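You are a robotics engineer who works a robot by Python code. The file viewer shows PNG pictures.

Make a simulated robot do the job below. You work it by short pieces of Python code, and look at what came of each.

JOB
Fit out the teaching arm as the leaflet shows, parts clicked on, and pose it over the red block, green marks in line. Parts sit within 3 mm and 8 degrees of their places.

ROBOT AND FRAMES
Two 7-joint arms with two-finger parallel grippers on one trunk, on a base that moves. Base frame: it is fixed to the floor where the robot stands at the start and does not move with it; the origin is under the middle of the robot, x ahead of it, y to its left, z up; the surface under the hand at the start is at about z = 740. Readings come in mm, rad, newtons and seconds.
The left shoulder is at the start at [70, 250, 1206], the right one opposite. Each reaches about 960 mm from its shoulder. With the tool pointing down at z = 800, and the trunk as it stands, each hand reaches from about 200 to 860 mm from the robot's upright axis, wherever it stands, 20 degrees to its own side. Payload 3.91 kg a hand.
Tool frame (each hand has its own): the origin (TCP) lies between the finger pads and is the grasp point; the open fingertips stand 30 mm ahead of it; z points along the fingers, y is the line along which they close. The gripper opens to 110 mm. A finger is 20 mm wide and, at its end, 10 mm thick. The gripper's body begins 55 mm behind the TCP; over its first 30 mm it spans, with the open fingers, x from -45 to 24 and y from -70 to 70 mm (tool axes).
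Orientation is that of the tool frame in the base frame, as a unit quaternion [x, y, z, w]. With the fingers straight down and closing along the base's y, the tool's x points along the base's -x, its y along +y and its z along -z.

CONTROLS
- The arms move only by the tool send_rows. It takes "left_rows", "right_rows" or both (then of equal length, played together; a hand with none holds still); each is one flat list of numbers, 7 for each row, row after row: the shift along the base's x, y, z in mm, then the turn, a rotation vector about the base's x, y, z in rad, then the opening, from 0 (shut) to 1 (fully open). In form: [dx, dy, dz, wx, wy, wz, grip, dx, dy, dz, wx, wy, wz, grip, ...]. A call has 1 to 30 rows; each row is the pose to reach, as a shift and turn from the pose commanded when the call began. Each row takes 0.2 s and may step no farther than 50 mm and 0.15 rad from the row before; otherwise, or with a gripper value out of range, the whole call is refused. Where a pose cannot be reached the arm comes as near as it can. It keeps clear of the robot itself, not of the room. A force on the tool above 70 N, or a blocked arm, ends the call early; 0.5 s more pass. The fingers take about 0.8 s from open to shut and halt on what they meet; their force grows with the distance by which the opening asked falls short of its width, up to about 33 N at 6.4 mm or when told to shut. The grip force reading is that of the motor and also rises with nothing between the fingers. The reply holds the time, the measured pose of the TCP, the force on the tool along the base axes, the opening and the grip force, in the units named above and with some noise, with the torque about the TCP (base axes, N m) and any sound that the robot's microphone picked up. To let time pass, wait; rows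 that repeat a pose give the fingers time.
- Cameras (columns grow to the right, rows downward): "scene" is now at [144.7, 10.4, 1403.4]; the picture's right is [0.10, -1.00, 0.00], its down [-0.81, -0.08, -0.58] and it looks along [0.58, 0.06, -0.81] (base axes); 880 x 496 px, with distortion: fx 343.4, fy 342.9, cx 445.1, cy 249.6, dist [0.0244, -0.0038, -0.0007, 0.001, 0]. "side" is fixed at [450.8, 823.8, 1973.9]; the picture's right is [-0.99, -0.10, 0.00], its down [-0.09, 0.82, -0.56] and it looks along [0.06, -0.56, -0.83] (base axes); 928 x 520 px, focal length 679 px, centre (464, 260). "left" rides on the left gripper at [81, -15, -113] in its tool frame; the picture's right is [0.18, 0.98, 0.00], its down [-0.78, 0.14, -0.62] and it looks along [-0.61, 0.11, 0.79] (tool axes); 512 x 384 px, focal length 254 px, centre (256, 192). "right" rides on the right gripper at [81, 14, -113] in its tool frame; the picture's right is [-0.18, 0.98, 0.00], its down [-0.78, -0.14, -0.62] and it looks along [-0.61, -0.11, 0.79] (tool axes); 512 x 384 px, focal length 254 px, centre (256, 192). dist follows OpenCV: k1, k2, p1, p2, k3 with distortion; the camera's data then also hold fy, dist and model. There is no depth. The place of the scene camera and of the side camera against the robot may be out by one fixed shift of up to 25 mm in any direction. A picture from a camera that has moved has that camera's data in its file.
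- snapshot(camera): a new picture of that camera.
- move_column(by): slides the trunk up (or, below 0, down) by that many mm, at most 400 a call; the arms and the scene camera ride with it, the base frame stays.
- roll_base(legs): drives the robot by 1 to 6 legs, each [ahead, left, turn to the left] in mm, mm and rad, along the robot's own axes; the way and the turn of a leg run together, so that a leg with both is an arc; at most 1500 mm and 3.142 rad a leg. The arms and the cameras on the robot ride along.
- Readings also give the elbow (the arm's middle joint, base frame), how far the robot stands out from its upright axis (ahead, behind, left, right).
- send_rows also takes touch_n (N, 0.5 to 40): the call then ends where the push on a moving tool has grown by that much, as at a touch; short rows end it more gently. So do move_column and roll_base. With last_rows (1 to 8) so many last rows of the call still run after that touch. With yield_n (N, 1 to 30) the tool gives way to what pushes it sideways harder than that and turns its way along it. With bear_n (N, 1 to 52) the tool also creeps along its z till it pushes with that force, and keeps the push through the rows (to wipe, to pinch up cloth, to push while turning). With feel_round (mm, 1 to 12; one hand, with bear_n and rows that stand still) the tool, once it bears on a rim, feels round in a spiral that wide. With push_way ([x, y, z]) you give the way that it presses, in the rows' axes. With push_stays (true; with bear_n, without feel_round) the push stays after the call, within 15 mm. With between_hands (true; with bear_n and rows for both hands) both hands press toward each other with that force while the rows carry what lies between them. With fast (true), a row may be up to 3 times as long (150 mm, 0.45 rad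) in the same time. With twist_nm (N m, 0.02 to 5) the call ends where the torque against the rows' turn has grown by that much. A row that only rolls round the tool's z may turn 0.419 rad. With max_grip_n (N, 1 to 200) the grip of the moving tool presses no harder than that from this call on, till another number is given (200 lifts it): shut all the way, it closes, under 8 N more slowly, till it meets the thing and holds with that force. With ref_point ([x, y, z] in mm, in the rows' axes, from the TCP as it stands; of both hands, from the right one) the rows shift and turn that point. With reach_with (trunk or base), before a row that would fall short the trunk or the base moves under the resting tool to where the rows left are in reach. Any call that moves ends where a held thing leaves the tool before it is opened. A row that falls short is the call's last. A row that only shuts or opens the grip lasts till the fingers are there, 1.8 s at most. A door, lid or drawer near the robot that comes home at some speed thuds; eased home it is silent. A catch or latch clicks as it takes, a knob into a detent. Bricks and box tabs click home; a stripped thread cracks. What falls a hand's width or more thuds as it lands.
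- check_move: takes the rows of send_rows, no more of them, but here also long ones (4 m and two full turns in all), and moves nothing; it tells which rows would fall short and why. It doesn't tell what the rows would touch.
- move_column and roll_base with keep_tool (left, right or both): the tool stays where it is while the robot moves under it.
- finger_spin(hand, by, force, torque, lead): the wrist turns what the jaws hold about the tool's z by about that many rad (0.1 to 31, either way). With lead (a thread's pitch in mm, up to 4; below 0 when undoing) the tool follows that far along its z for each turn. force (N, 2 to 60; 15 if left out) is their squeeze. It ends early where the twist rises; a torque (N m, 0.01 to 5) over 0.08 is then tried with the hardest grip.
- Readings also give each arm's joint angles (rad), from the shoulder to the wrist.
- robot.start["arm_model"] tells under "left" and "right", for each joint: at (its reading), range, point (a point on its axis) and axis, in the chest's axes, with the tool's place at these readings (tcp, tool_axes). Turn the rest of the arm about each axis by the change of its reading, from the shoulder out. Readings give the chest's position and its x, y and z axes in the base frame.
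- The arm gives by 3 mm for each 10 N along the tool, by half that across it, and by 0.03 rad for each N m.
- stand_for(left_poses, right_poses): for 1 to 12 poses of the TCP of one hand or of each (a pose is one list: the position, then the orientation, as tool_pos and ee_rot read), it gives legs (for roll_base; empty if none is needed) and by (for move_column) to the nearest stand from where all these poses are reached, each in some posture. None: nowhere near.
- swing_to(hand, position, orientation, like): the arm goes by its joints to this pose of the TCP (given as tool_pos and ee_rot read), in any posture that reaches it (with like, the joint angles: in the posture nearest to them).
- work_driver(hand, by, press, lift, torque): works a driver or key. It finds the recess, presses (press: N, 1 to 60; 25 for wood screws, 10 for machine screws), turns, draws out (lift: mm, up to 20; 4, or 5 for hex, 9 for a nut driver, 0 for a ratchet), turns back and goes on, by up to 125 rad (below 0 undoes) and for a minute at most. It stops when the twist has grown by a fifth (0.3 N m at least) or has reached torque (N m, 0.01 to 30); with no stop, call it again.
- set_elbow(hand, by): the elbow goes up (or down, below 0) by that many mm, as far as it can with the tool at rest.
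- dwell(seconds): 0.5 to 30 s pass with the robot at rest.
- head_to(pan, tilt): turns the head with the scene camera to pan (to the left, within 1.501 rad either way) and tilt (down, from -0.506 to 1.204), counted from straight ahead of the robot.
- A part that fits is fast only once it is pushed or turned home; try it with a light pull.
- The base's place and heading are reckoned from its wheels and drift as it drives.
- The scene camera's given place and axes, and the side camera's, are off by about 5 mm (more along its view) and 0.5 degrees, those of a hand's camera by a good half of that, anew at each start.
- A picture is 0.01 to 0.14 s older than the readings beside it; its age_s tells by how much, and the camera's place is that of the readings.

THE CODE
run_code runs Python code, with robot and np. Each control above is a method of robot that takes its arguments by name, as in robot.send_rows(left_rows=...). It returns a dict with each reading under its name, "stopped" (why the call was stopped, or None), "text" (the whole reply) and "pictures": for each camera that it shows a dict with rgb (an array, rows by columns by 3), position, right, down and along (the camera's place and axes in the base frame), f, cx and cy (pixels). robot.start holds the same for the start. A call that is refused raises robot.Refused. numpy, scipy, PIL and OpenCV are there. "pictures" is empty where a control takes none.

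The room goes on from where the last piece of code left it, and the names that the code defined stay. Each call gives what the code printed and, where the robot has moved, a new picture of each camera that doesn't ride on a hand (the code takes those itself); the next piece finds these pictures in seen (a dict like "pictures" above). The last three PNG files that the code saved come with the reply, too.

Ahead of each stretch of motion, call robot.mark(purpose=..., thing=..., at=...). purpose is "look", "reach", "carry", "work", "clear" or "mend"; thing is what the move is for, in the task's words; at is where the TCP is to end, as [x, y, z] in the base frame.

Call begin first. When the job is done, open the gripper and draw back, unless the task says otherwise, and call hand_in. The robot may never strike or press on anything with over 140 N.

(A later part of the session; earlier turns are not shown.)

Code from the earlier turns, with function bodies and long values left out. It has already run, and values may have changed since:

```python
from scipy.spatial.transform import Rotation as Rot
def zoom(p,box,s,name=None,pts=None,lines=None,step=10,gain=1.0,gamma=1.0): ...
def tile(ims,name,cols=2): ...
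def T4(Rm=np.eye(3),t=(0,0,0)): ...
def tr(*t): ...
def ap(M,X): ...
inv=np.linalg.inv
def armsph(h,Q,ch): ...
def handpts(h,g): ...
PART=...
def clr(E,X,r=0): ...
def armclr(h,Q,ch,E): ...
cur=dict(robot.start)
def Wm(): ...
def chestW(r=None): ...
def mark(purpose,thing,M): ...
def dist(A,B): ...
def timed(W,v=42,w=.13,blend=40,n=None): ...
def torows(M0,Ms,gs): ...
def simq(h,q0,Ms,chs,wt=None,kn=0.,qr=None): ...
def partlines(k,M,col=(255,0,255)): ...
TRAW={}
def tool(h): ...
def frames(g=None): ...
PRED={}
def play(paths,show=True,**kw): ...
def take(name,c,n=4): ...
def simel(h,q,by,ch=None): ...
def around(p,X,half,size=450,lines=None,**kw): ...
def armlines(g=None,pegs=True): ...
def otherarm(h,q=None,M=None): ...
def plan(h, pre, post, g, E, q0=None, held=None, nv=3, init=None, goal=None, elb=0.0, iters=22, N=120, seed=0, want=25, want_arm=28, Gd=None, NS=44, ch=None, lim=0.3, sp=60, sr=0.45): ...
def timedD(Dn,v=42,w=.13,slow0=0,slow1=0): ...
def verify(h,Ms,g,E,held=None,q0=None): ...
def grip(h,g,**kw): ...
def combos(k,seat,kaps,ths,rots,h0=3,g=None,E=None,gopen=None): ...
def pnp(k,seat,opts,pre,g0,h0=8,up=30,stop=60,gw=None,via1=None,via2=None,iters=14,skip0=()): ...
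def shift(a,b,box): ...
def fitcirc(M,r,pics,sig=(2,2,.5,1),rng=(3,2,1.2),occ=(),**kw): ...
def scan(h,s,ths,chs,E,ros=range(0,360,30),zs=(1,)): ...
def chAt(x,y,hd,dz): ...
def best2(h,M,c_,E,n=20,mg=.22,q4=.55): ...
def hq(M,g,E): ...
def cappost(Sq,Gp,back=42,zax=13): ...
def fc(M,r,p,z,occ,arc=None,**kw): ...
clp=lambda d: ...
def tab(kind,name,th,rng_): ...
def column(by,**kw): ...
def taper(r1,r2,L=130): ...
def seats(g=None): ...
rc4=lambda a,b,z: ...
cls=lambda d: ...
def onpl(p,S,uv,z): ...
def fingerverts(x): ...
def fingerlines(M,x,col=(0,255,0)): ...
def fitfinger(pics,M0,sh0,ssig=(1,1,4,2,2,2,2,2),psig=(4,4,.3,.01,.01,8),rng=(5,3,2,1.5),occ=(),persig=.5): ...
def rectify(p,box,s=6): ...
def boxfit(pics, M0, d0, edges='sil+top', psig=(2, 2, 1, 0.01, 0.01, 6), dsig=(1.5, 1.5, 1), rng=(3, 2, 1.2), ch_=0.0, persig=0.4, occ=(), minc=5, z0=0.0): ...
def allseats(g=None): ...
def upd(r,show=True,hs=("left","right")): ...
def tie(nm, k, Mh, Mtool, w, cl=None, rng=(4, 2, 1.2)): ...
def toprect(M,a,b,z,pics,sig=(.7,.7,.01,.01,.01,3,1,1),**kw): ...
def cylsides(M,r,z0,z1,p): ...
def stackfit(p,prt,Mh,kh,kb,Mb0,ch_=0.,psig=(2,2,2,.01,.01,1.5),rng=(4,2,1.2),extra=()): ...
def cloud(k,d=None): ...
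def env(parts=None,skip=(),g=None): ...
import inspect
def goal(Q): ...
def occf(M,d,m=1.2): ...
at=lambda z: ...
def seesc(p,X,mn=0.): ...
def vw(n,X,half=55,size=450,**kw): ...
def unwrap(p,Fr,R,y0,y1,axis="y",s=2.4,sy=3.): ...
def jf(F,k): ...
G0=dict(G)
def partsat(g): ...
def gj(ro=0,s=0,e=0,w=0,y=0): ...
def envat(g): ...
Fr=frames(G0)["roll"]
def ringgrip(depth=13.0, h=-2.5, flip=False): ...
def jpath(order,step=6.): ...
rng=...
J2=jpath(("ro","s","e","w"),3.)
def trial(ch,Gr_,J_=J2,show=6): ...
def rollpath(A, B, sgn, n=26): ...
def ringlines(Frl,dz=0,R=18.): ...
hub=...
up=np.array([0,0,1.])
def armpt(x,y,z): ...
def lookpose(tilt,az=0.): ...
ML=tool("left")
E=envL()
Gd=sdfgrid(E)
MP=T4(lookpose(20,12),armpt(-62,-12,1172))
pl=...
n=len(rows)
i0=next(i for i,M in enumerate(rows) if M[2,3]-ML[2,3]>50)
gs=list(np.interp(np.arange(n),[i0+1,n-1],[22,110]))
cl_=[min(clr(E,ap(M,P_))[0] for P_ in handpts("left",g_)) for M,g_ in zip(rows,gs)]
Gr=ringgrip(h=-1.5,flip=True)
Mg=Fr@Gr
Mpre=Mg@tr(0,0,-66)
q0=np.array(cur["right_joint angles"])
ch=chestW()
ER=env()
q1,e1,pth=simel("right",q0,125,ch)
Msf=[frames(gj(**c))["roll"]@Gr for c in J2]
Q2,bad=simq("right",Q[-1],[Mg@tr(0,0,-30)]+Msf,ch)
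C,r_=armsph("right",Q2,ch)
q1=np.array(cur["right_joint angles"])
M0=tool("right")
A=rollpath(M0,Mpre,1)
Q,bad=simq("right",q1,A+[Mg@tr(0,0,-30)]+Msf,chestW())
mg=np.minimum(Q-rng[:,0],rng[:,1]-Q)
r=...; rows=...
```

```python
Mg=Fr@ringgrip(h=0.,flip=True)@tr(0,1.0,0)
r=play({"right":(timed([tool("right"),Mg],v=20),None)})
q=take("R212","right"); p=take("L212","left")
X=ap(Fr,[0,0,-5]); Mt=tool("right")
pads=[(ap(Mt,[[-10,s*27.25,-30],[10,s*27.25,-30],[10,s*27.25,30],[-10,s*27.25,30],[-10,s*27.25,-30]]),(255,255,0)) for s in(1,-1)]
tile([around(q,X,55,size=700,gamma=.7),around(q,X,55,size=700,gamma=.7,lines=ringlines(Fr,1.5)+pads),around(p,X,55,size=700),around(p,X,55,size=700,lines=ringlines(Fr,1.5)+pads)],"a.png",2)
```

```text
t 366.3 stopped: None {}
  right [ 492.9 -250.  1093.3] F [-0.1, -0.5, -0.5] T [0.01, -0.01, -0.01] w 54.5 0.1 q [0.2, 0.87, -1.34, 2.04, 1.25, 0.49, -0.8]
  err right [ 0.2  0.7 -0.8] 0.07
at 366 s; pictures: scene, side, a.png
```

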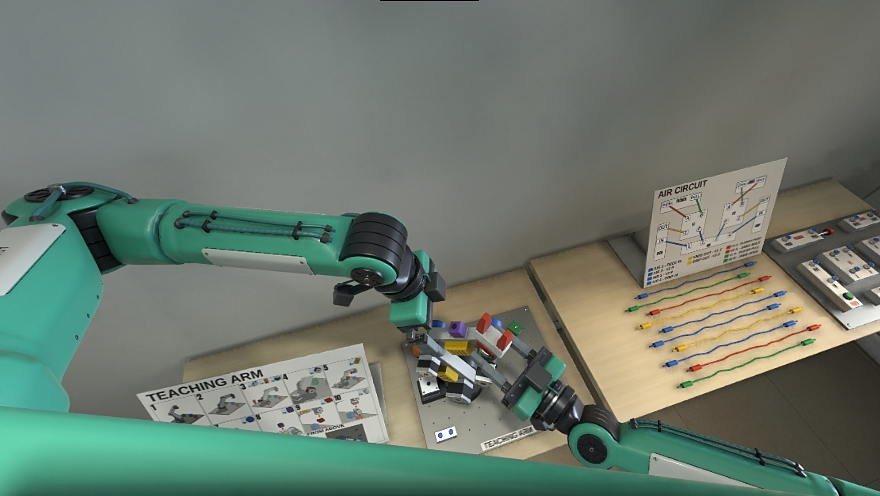

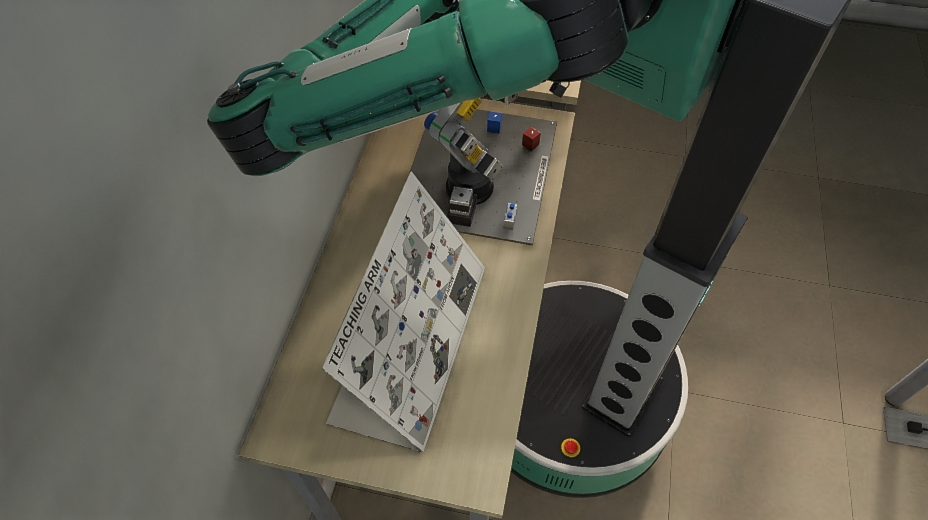

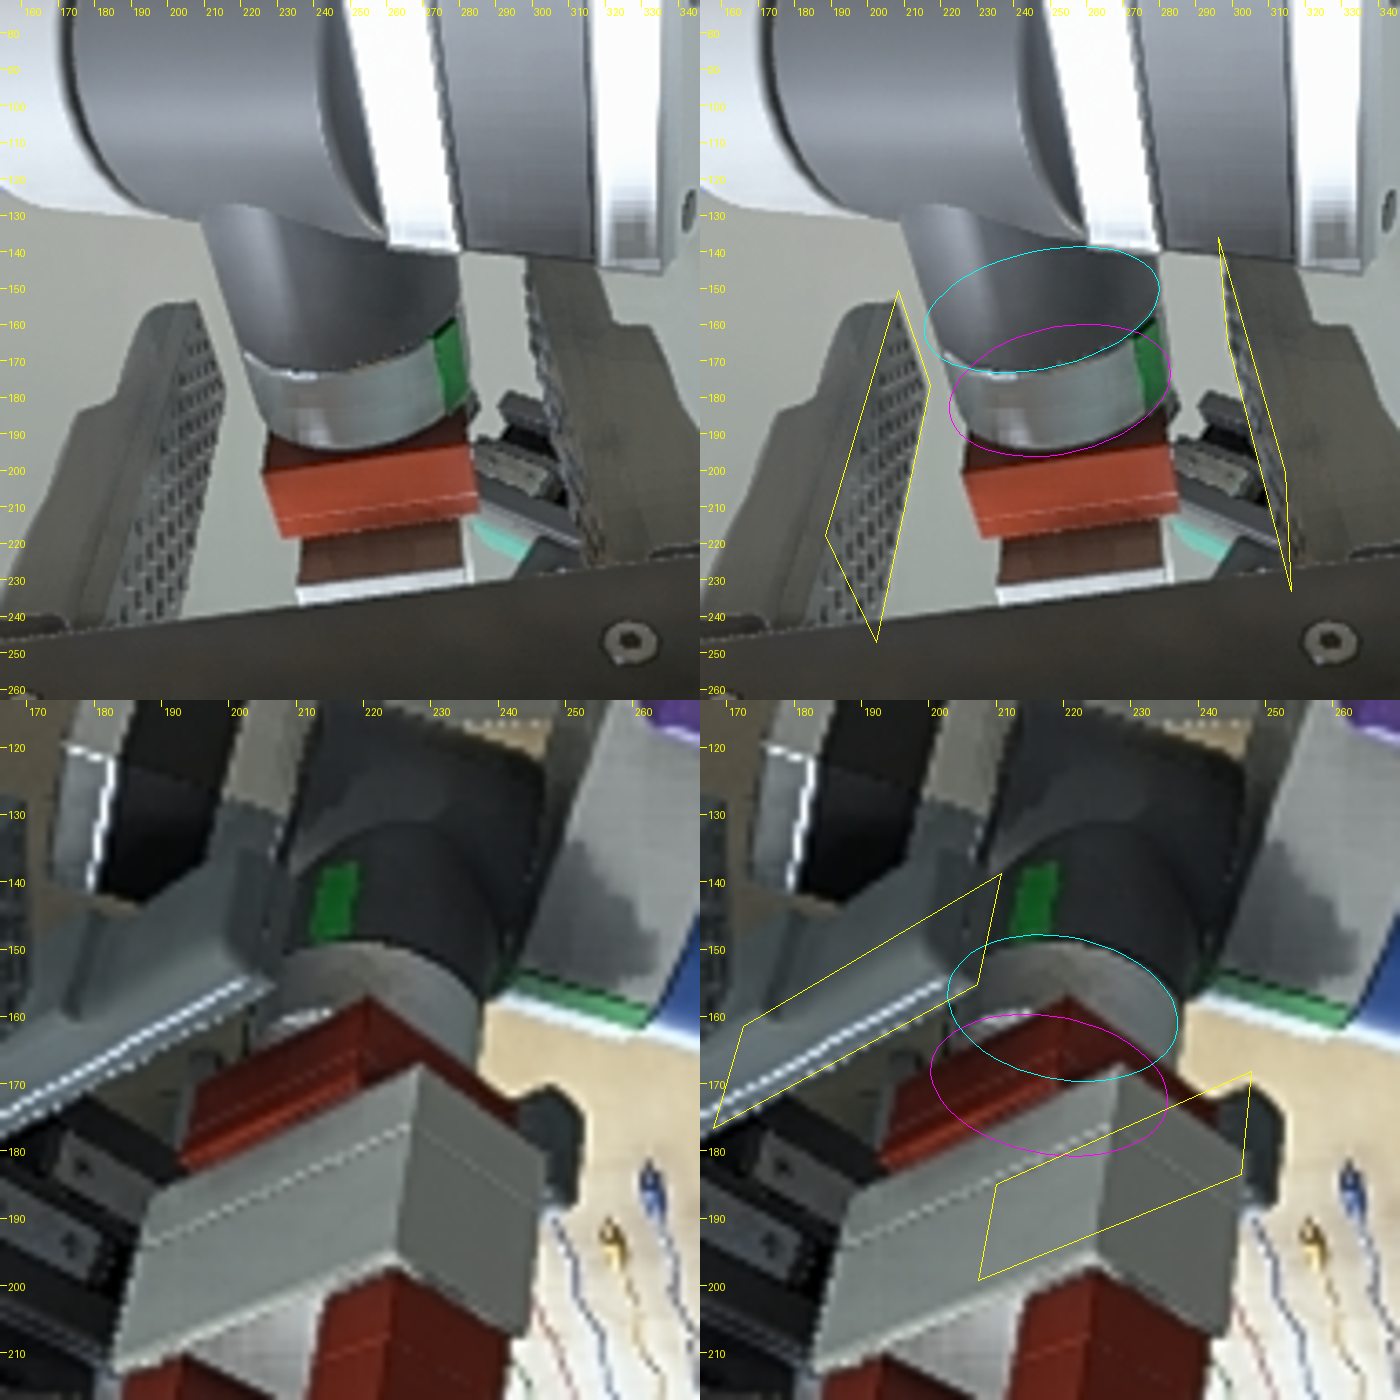

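```python
r=grip("right",0)
q=take("R213","right"); p=take("L213","left")
print(np.array(r["right_wrist_force"])@(inv(Wm())@tool("right"))[:3,:3], (inv(Fr)@tool("right")).round(2))
tile([around(q,X,55,size=700,gamma=.7),around(p,X,55,size=700)],"a.png",2)
```

```text
grip right 35.3 32.1 F [1.6, -2.5, 0.7] T [-0.07, 0.02, -0.01] None None
[-0.7 -2.9  0.5] [[ 0.  -0.  -1.  12.2]
 [ 0.  -1.   0.  -1.4]
 [-1.  -0.  -0.  -0.6]
 [ 0.   0.   0.   1. ]]
at 367 s; pictures: scene, side, a.png
```

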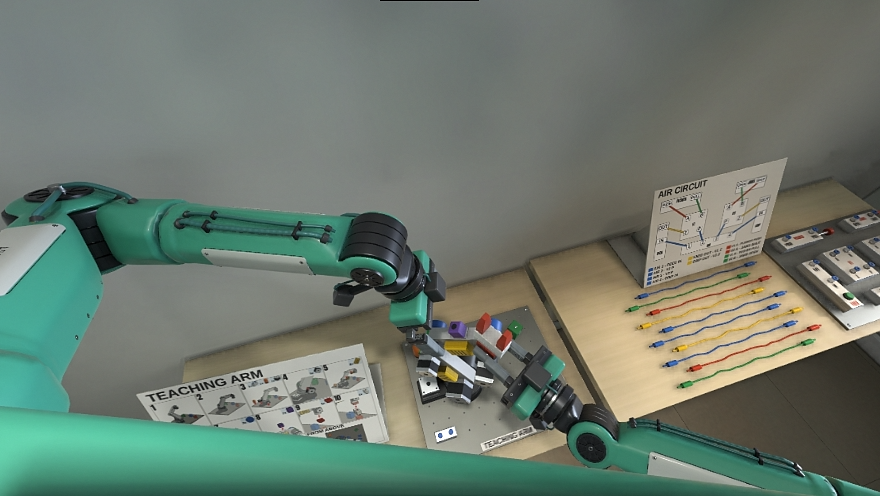

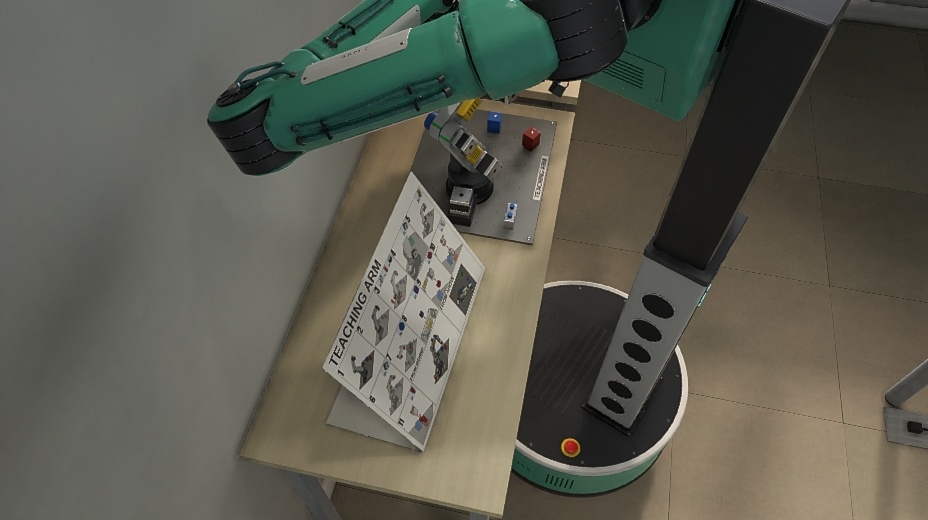

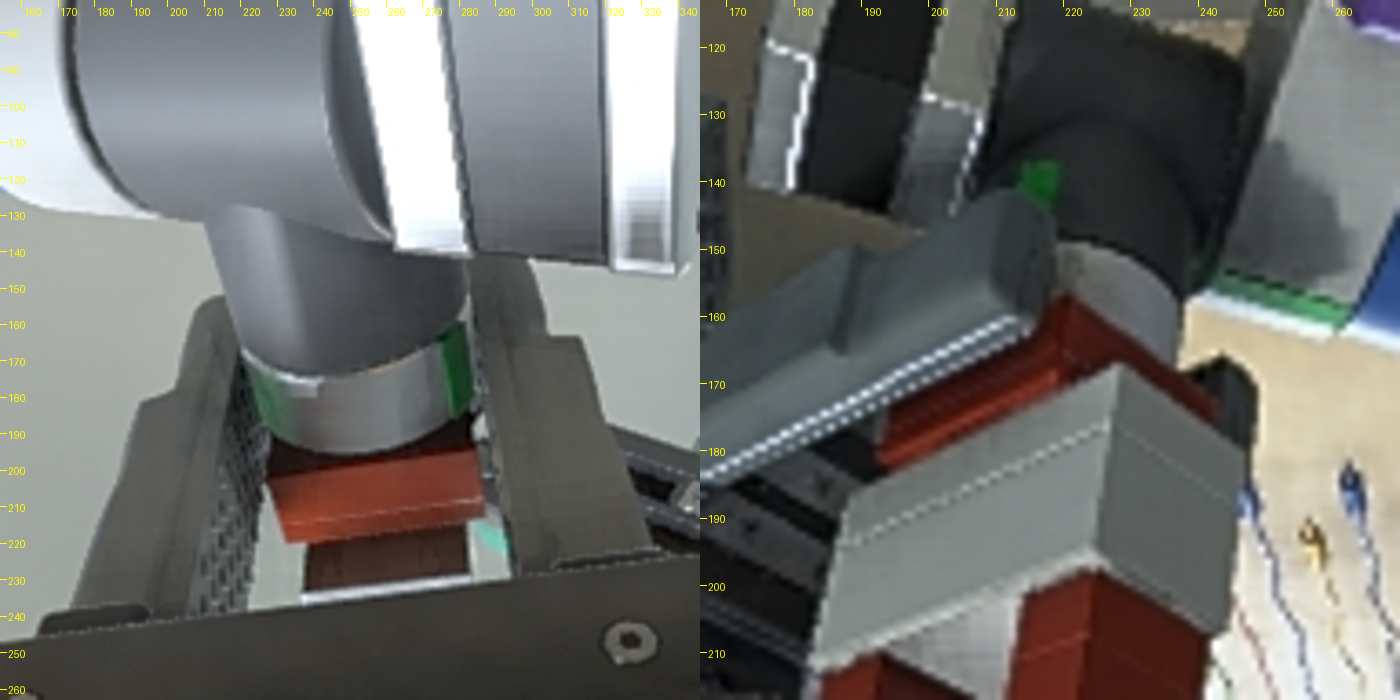

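```python
SH=tr(*(Fr[:3,:3]@np.array([0,-.6,1.0]))); GR=inv(SH@Fr)@tool("right")@tr(0,-.8,0); print(GR.round(2))
CJ=dict(ro=0.,s=0.,e=0.,w=0.)
def hp_(**c): return SH@frames(gj(**c))["roll"]@GR
def status(r=None):
    Fs=frames(gj(**CJ))["sh"][:3,:3]; Rw=Wm()[:3,:3]; Fw=Rw@np.array(cur["right_wrist_force"]); Tw=Rw@np.array(cur["right_torque"]); Mt=tool("right"); Fg=frames(gj(**CJ)); tq={}
    for nm,fr,ax in (("yaw","tur",up),("s","sh",-Fs[:,1]),("e","fo",-Fs[:,1]),("w","wr",-Fs[:,1]),("ro","roll",Fg["roll"][:3,2])):
        tq[nm]=round(float((Tw+np.cross((Mt[:3,3]-(SH@Fg[fr])[:3,3])/1000,Fw))@ax),2)
    d=inv(hp_(**CJ))@Mt
    print("at",{a_:round(b_,1) for a_,b_ in CJ.items()},"F arm",(Fw@Fs).round(1),"T arm",(Tw@Fs).round(2).tolist(),"joint torques",tq,"w",cur["right_grip_width"],"| tool err",d[:3,3].round(1),np.degrees(Rot.from_matrix(d[:3,:3]).as_rotvec()).round(1))
def turn(j,to,step=4.,ease=True,**kw):
    a0=CJ[j]; n=max(1,int(np.ceil(abs(to-a0)/step+(1.8 if ease else 0)))); sp=np.ones(n)
    if ease and n>=4: sp[0]=.45; sp[1]=.85; sp[-1]=.3; sp[-2]=.65
    xs=a0+(to-a0)*np.cumsum(sp)/sp.sum(); r=play({"right":([hp_(**dict(CJ,**{j:x})) for x in xs],None)},show=False,**kw)
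    CJ[j]=to
    if r["stopped"]:
        xs=np.linspace(a0,to,300); CJ[j]=float(xs[np.argmin([sum(np.array(dist(hp_(**dict(CJ,**{j:x})),tool("right")))*[1,100]) for x in xs])])
    print("t",r["time_s"],r["stopped"],r.get("heard")); status(); return r
status()
mark("work","teaching arm's roll ring",hp_(ro=-60))
r=turn("ro",-60.,step=5.,twist_nm=.45)
q=take("R214","right"); p=take("L214","left")
tile([around(q,X,55,size=700,gamma=.7),around(p,X,55,size=700)],"a.png",2)
```

```text
[[ 0.  -0.  -1.  12.2]
 [ 0.  -1.   0.  -0.1]
 [-1.  -0.  -0.  -1.6]
 [ 0.   0.   0.   1. ]]
at {'ro': 0.0, 's': 0.0, 'e': 0.0, 'w': 0.0} F arm [1.  2.8 0.7] T arm [0.03, -0.07, -0.01] joint torques {'yaw': 0.16, 's': -0.14, 'e': 0.04, 'w': 0.02, 'ro': 0.03} w 35.3 | tool err [ 0.   0.8 -0. ] [-0. -0.  0.]
   >>> HEARD click, click at 370.4
t 370.4 None click, click
at {'ro': -60.0, 's': 0.0, 'e': 0.0, 'w': 0.0} F arm [-1.9 -0.   0.2] T arm [0.13, 0.02, 0.11] joint torques {'yaw': 0.05, 's': 0.42, 'e': 0.21, 'w': 0.07, 'ro': 0.09} w 35.3 | tool err [0.3 0.2 0.1] [-0.1  0.1 -0.1]
at 370 s; pictures: scene, side, a.png
```

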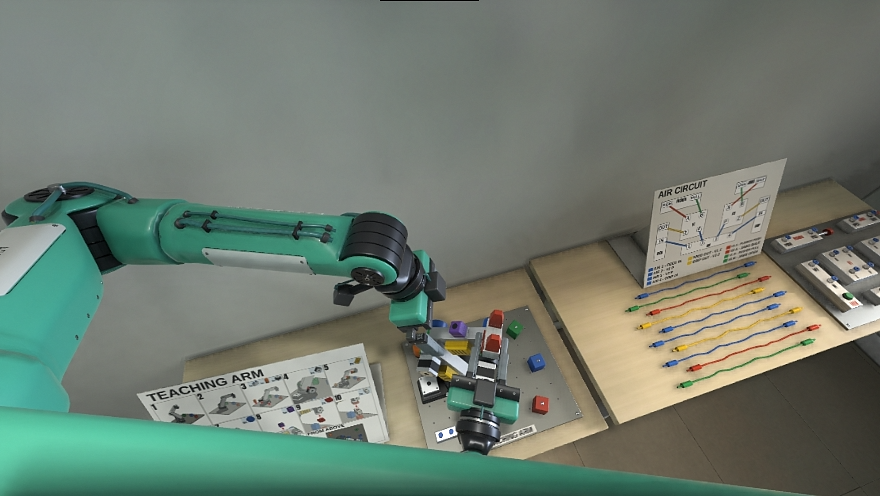

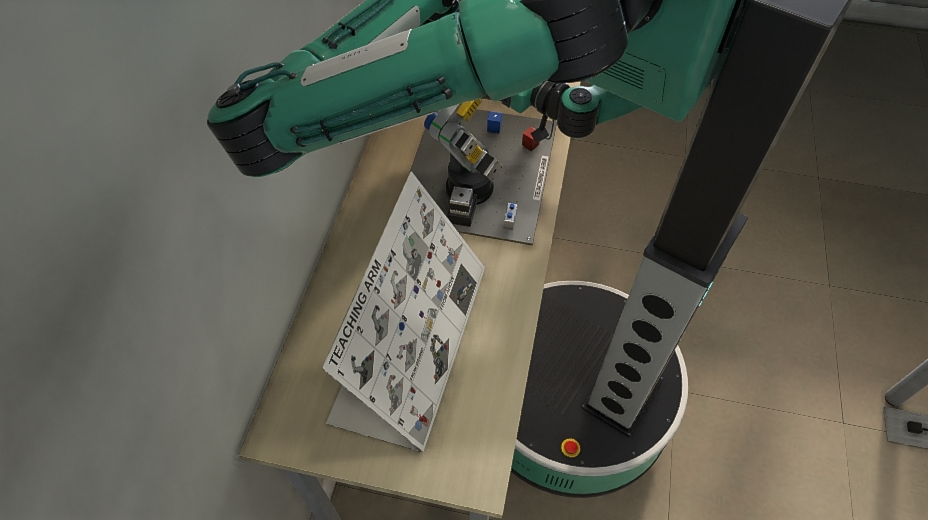

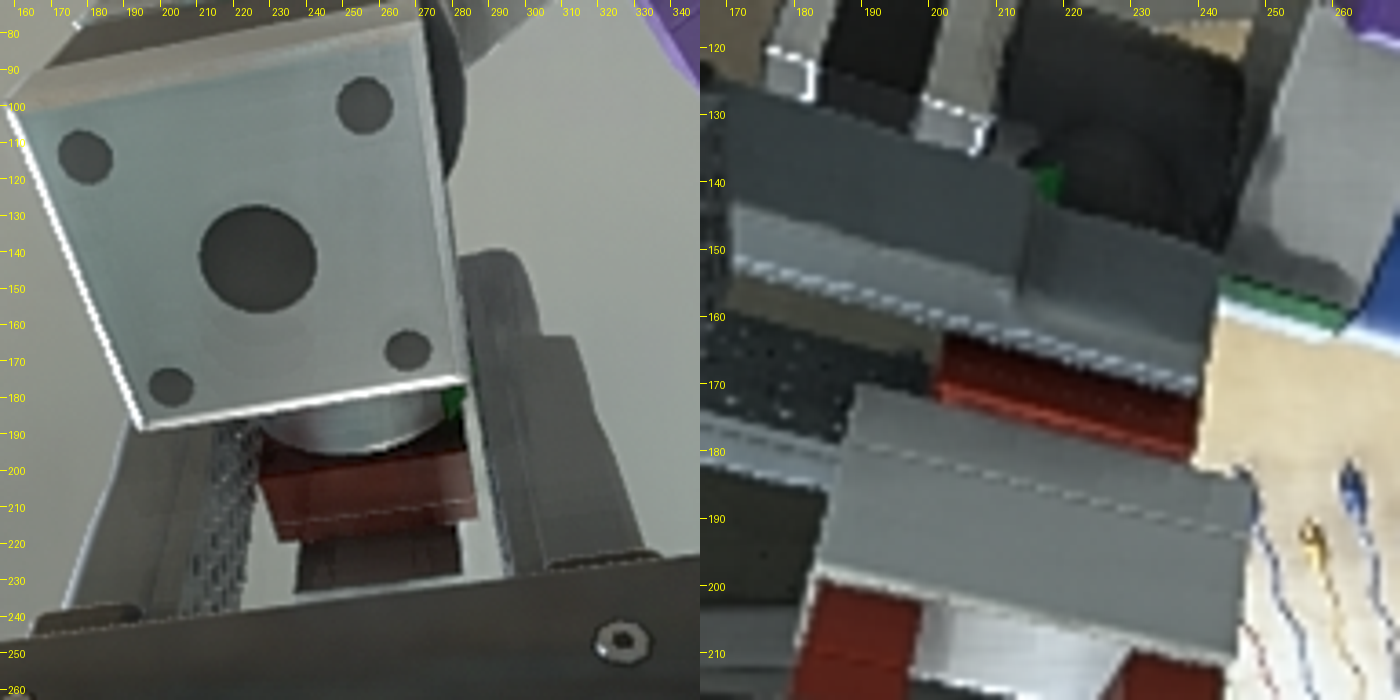

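```python
mark("work","teaching arm's shoulder joint",hp_(ro=-60,s=-60))
r=turn("s",-8.,step=1.6,ease=False,touch_n=16)
q=take("R215","right"); p=take("L215","left")
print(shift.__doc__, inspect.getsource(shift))
tile([zoom(q,(100,0,400,260),2.5),zoom(p,(100,0,400,260),2.5)],"a.png",2)
```

```text
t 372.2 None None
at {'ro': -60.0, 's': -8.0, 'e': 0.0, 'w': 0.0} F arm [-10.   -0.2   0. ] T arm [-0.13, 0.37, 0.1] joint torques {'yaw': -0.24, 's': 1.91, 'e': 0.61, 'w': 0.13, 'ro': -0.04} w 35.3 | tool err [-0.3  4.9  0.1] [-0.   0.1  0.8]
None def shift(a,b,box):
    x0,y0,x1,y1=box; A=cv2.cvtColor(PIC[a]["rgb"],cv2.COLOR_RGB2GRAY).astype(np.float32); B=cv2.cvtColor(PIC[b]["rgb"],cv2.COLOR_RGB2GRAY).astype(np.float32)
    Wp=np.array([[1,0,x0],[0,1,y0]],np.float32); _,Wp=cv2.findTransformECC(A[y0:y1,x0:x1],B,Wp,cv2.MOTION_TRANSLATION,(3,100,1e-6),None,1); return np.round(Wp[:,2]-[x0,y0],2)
at 372 s; pictures: scene, side, a.png
```

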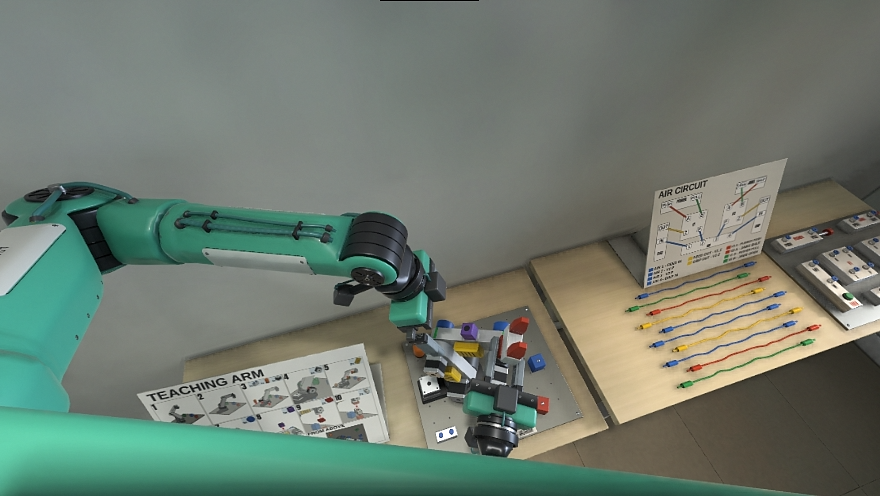

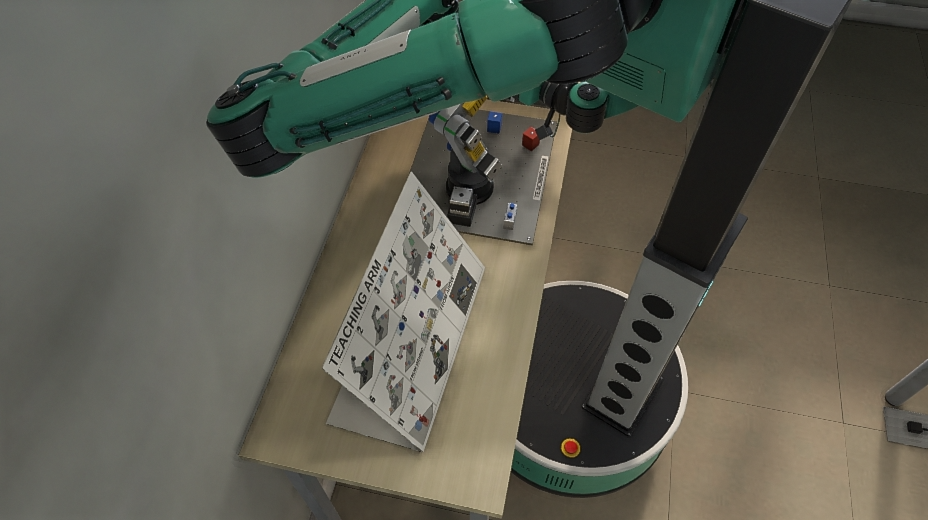

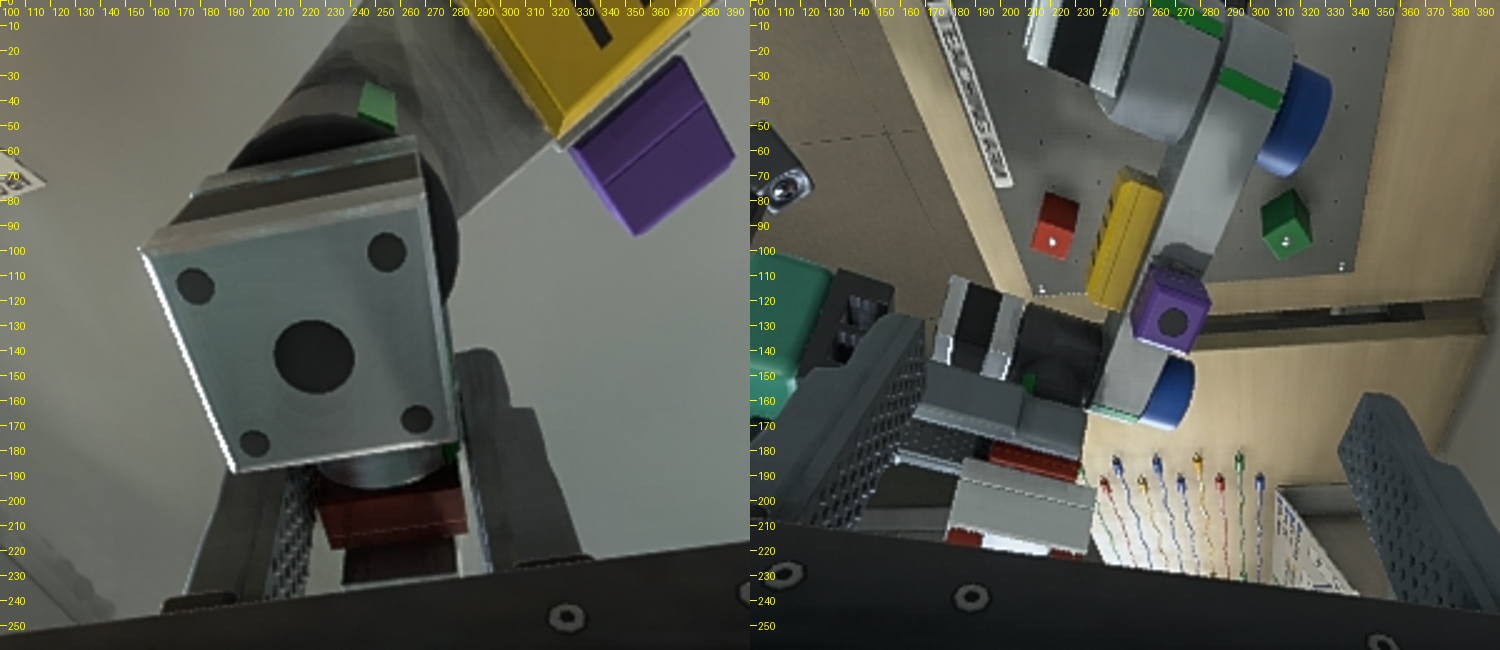

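```python
print(shift("R214","R215",(170,95,270,180)), shift("R214","R215",(310,150,330,240)))
d=inv(hp_(**CJ))@Wm()@TRAW["right"]; print(d[:3,3],np.degrees(Rot.from_matrix(d[:3,:3]).as_rotvec()))
```

```text
[-0.8  0.6] [0. 0.]
[-0.3  4.9  0.1] [-0.   0.1  0.8]
at 372 s; pictures: none, as the robot has not moved
```

```python
CMD=hp_(**CJ); CC=dict(CJ)
def drive(cs,**kw):
    # rows through the given joint settings, counted from the commanded pose
    global CMD,CC
    for i in range(0,len(cs),30):
        Ms_=[hp_(**c) for c in cs[i:i+30]]; r=robot.send_rows(right_rows=torows(CMD,Ms_,0.),**kw); PRED["right"]=(None,0); upd(r,False); CMD=Ms_[-1]; CC=dict(cs[i:i+30][-1])
        if r["stopped"]: print("STOP",r["stopped"]); break
    print("t",r["time_s"]); return r
def ramp(to,step,a=None):
    a=dict(CC if a is None else a); b=dict(a,**to); n=max(2,int(np.ceil(max(abs(b[j]-a[j]) for j in a)/step+1.8))); sp=np.ones(n)
    if n>=4: sp[0]=.45; sp[1]=.85; sp[-1]=.25; sp[-2]=.6
    return [{j:a[j]+(b[j]-a[j])*s for j in a} for s in np.cumsum(sp)/sp.sum()]
def solvej():
    # joint settings that explain the measured tool pose
    from scipy.optimize import least_squares
    Mt=tool("right"); ks=("ro","s","e","w","y")
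    def f(x): d=inv(hp_(**dict(zip(ks,x))))@Mt; return np.r_[d[:3,3],Rot.from_matrix(d[:3,:3]).as_rotvec()*150]
    s=least_squares(f,[CJ[k_] for k_ in ks[:4]]+[0.]); print("joints by hand pose",dict(zip(ks,s.x.round(1).tolist())),"res",s.fun.round(1))
cs=ramp(dict(s=-61.),3.5); print(len(cs), robot.check_move(right_rows=torows(CMD,[hp_(**c) for c in cs],0.))["text"][:200])
r=drive(cs); CJ["s"]=-60.; status(); solvej()
q=take("R216","right"); p=take("L216","left")
tile([zoom(q,(100,0,400,260),2.5),zoom(p,(100,0,400,260),2.5)],"a.png",2)
```

```text
17 every row is in reach
   >>> HEARD click, click at 376.1
t 376.1
at {'ro': -60.0, 's': -60.0, 'e': 0.0, 'w': 0.0} F arm [-3.1 -2.1  3.9] T arm [0.07, 0.62, -0.02] joint torques {'yaw': -0.58, 's': 0.5, 'e': -0.14, 'w': -0.38, 'ro': -0.01} w 35.3 | tool err [ 1.2 -1.8  0.4] [-0.3 -0.2  2.3]
joints by hand pose {'ro': -59.7, 's': -59.7, 'e': -0.7, 'w': -1.9, 'y': 0.0} res [-0.  -0.   0.3  0.  -0.5 -0. ]
at 376 s; pictures: scene, side, a.png
```

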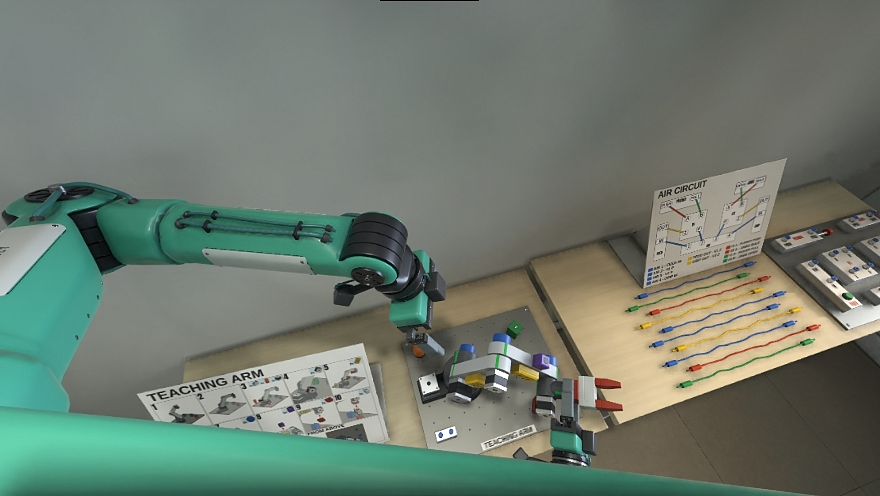

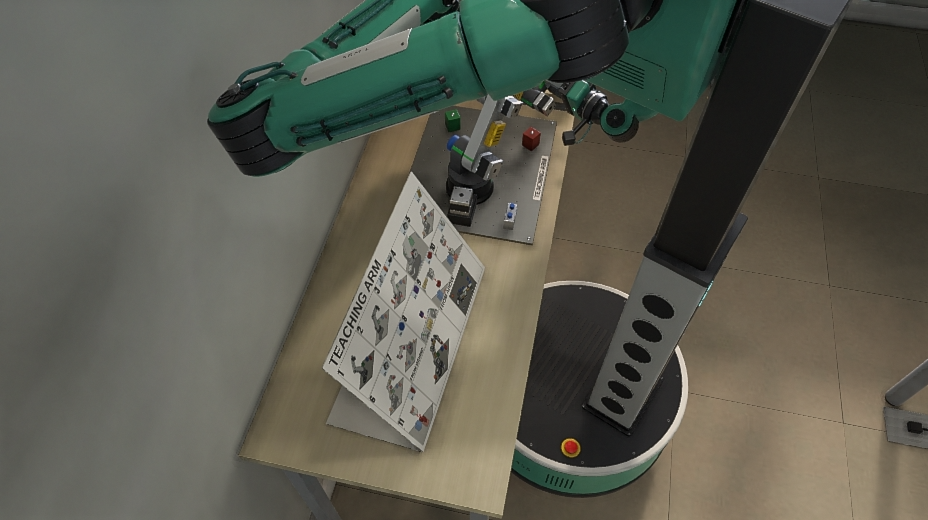

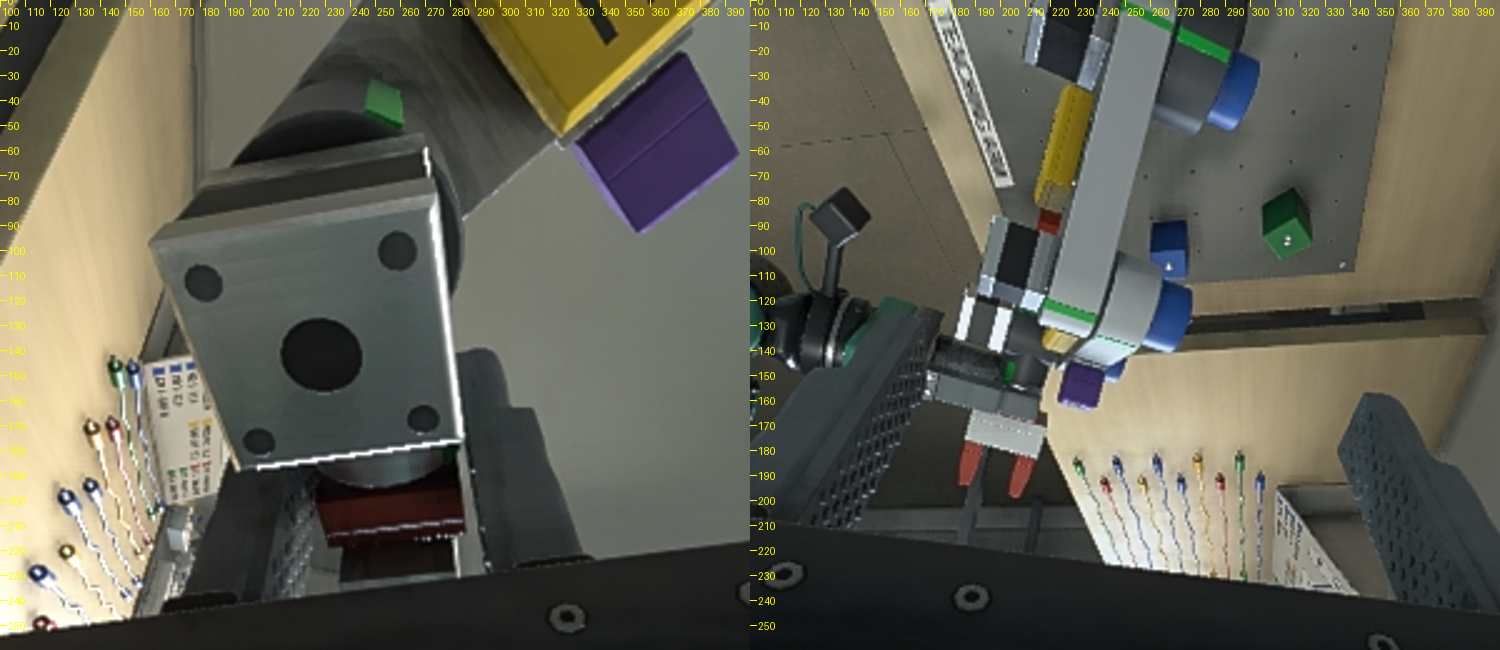

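```python
CC["y"]=0.; mark("work","teaching arm's elbow joint",hp_(ro=-60,s=-60,e=30))
cs=ramp(dict(e=30.8),3.5)
for i,c in enumerate(cs): f=min(1,(i+1)/3); c["s"]=-61+f*.9; c["y"]=-.2*f
r=drive(cs); CJ["e"]=30.; status(); solvej()
q=take("R217","right"); p=take("L217","left")
tile([zoom(q,(100,0,400,260),2.5),zoom(p,(100,0,400,260),2.5)],"a.png",2)
```

```text
>>> HEARD click at 378.7
t 378.7
at {'ro': -60.0, 's': -60.0, 'e': 30.0, 'w': 0.0} F arm [-6.9  2.2 -5.4] T arm [-0.18, -0.06, 0.02] joint torques {'yaw': 0.28, 's': -0.02, 'e': -0.47, 'w': 0.22, 'ro': -0.12} w 35.3 | tool err [ 2.   1.  -0.2] [ 0.3  0.3 -0.6]
joints by hand pose {'ro': -60.3, 's': -59.4, 'e': 28.4, 'w': 1.6, 'y': 0.0} res [ 0.  -0.  -0.3 -0.   0.8 -0. ]
at 379 s; pictures: scene, side, a.png
```

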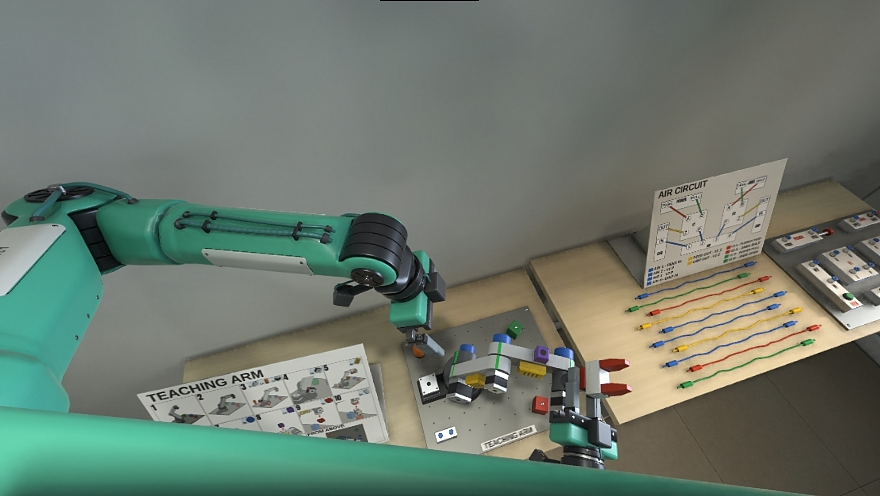

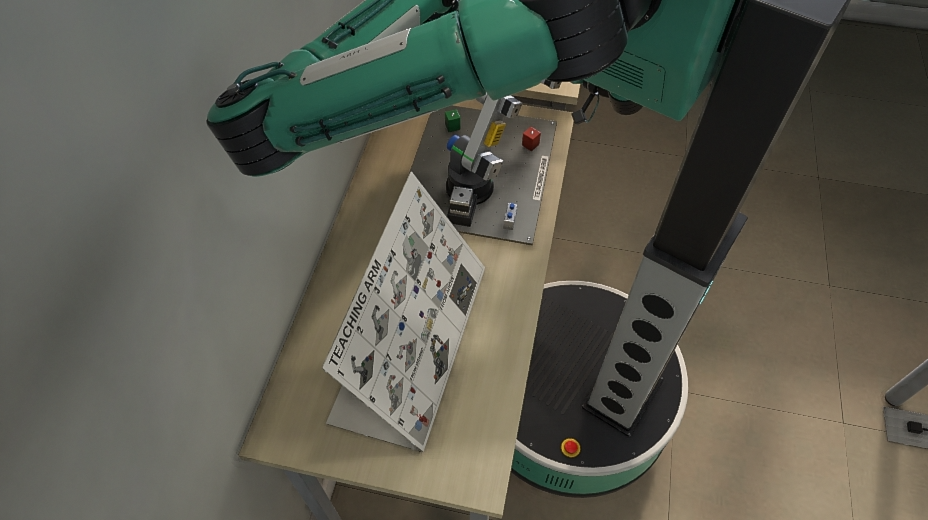

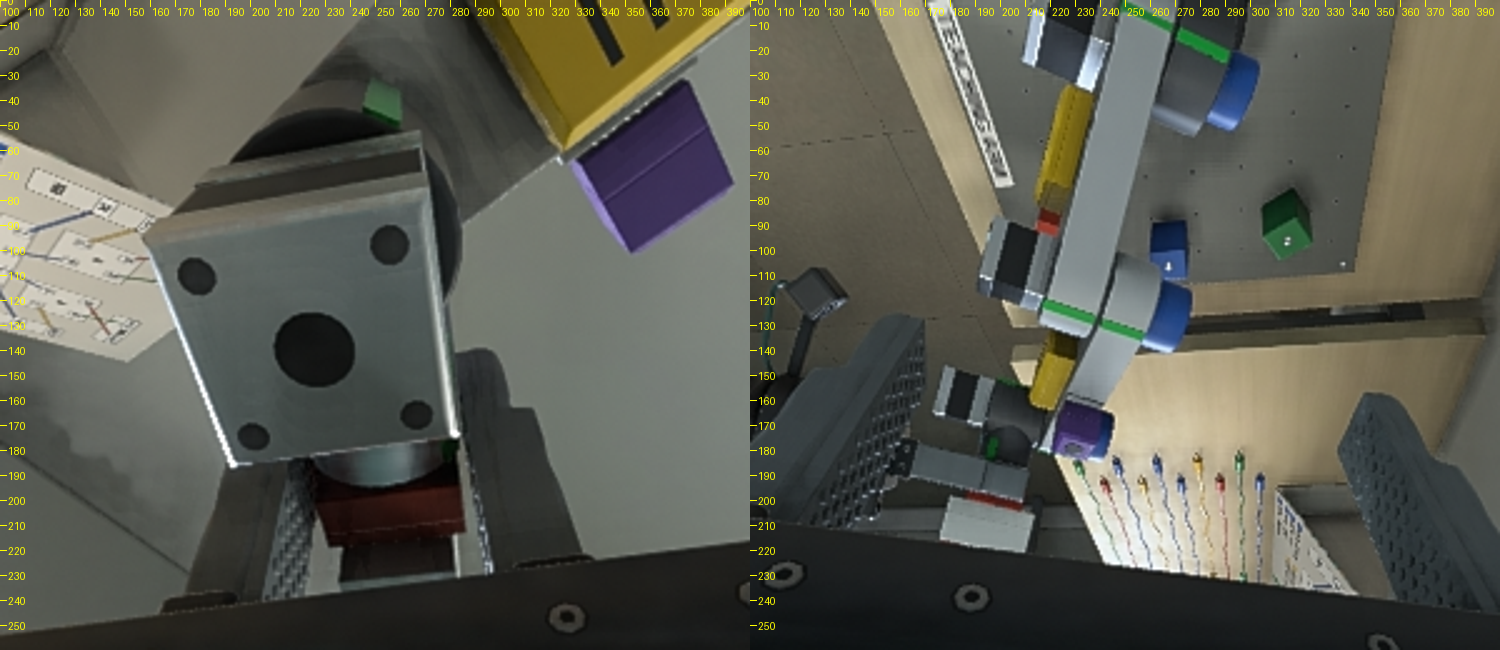

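```python
g=gj(**CJ); Pn=partsat(g); ln=armlines(g)
for k_ in Pn: ln=ln+partlines(k_,Pn[k_],(255,255,0))
s_=take("S217","scene"); d_=take("D217","side")
tile([zoom(p,(150,0,330,230),4.5),zoom(p,(150,0,330,230),4.5,lines=ln)],"a.png",2)
```

```text
at 379 s; pictures: a.png
```

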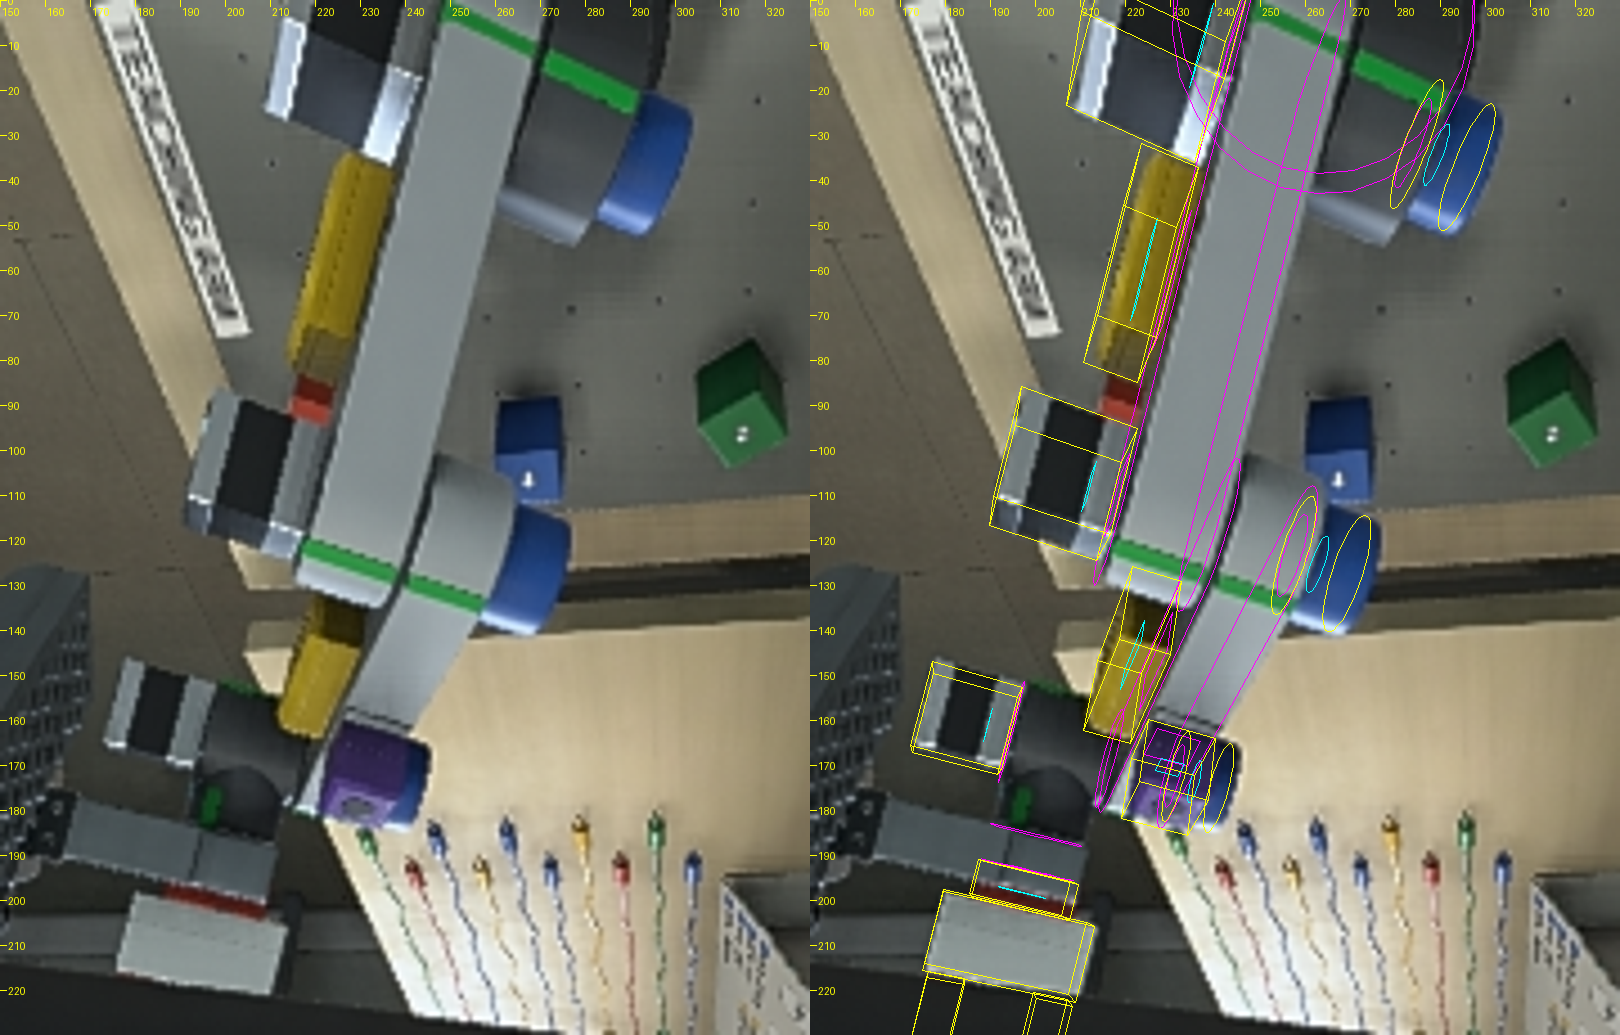

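```python
Fs=frames(G0)["sh"][:3,:3]; OFF=np.array([-2.2,0,-2.0])
_hp0=hp_
def hp_(ox=0.,oz=0.,**c): return tr(*(Fs@np.array([ox,0,oz])))@_hp0(**c)
CC.update(ox=0.,oz=0.); mark("work","teaching arm's wrist joint",hp_(ro=-60,s=-60,e=30,w=-150,ox=OFF[0],oz=OFF[2]))
c0=dict(CC); c1=dict(ro=-60.,s=-60.,e=30.,y=-.1,ox=OFF[0],oz=OFF[2])
cs=ramp(dict(w=-90.5),6.5)
for i,c in enumerate(cs):
    f=min(1,(i+1)/3)
    for j in c1: c[j]=c0[j]+(c1[j]-c0[j])*f
print(robot.check_move(right_rows=torows(CMD,[hp_(**c) for c in cs+[dict(cs[-1],w=w_) for w_ in(-110,-130,-151)]],0.))["text"][:200])
r=drive(cs); CJ["w"]=-90.; status(); solvej()
q=take("R218","right"); p=take("L218","left")
tile([zoom(q,(100,0,400,260),2.5),zoom(p,(100,0,400,260),2.5)],"a.png",2)
```

```text
every row is in reach
   >>> HEARD click, click, click, click at 382.3
t 382.3
at {'ro': -60.0, 's': -60.0, 'e': 30.0, 'w': -90.0} F arm [1.9 0.2 0.4] T arm [0.09, -0.27, 0.05] joint torques {'yaw': 0.15, 's': 0.19, 'e': 0.39, 'w': 0.34, 'ro': 0.04} w 35.3 | tool err [-0.1 -2.3 -0. ] [ 0.1 -0.2  0.3]
joints by hand pose {'ro': -60.1, 's': -59.6, 'e': 28.5, 'w': -89.2, 'y': -0.1} res [-0.   0.   0.2  0.  -0.4  0. ]
at 382 s; pictures: scene, side, a.png
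```

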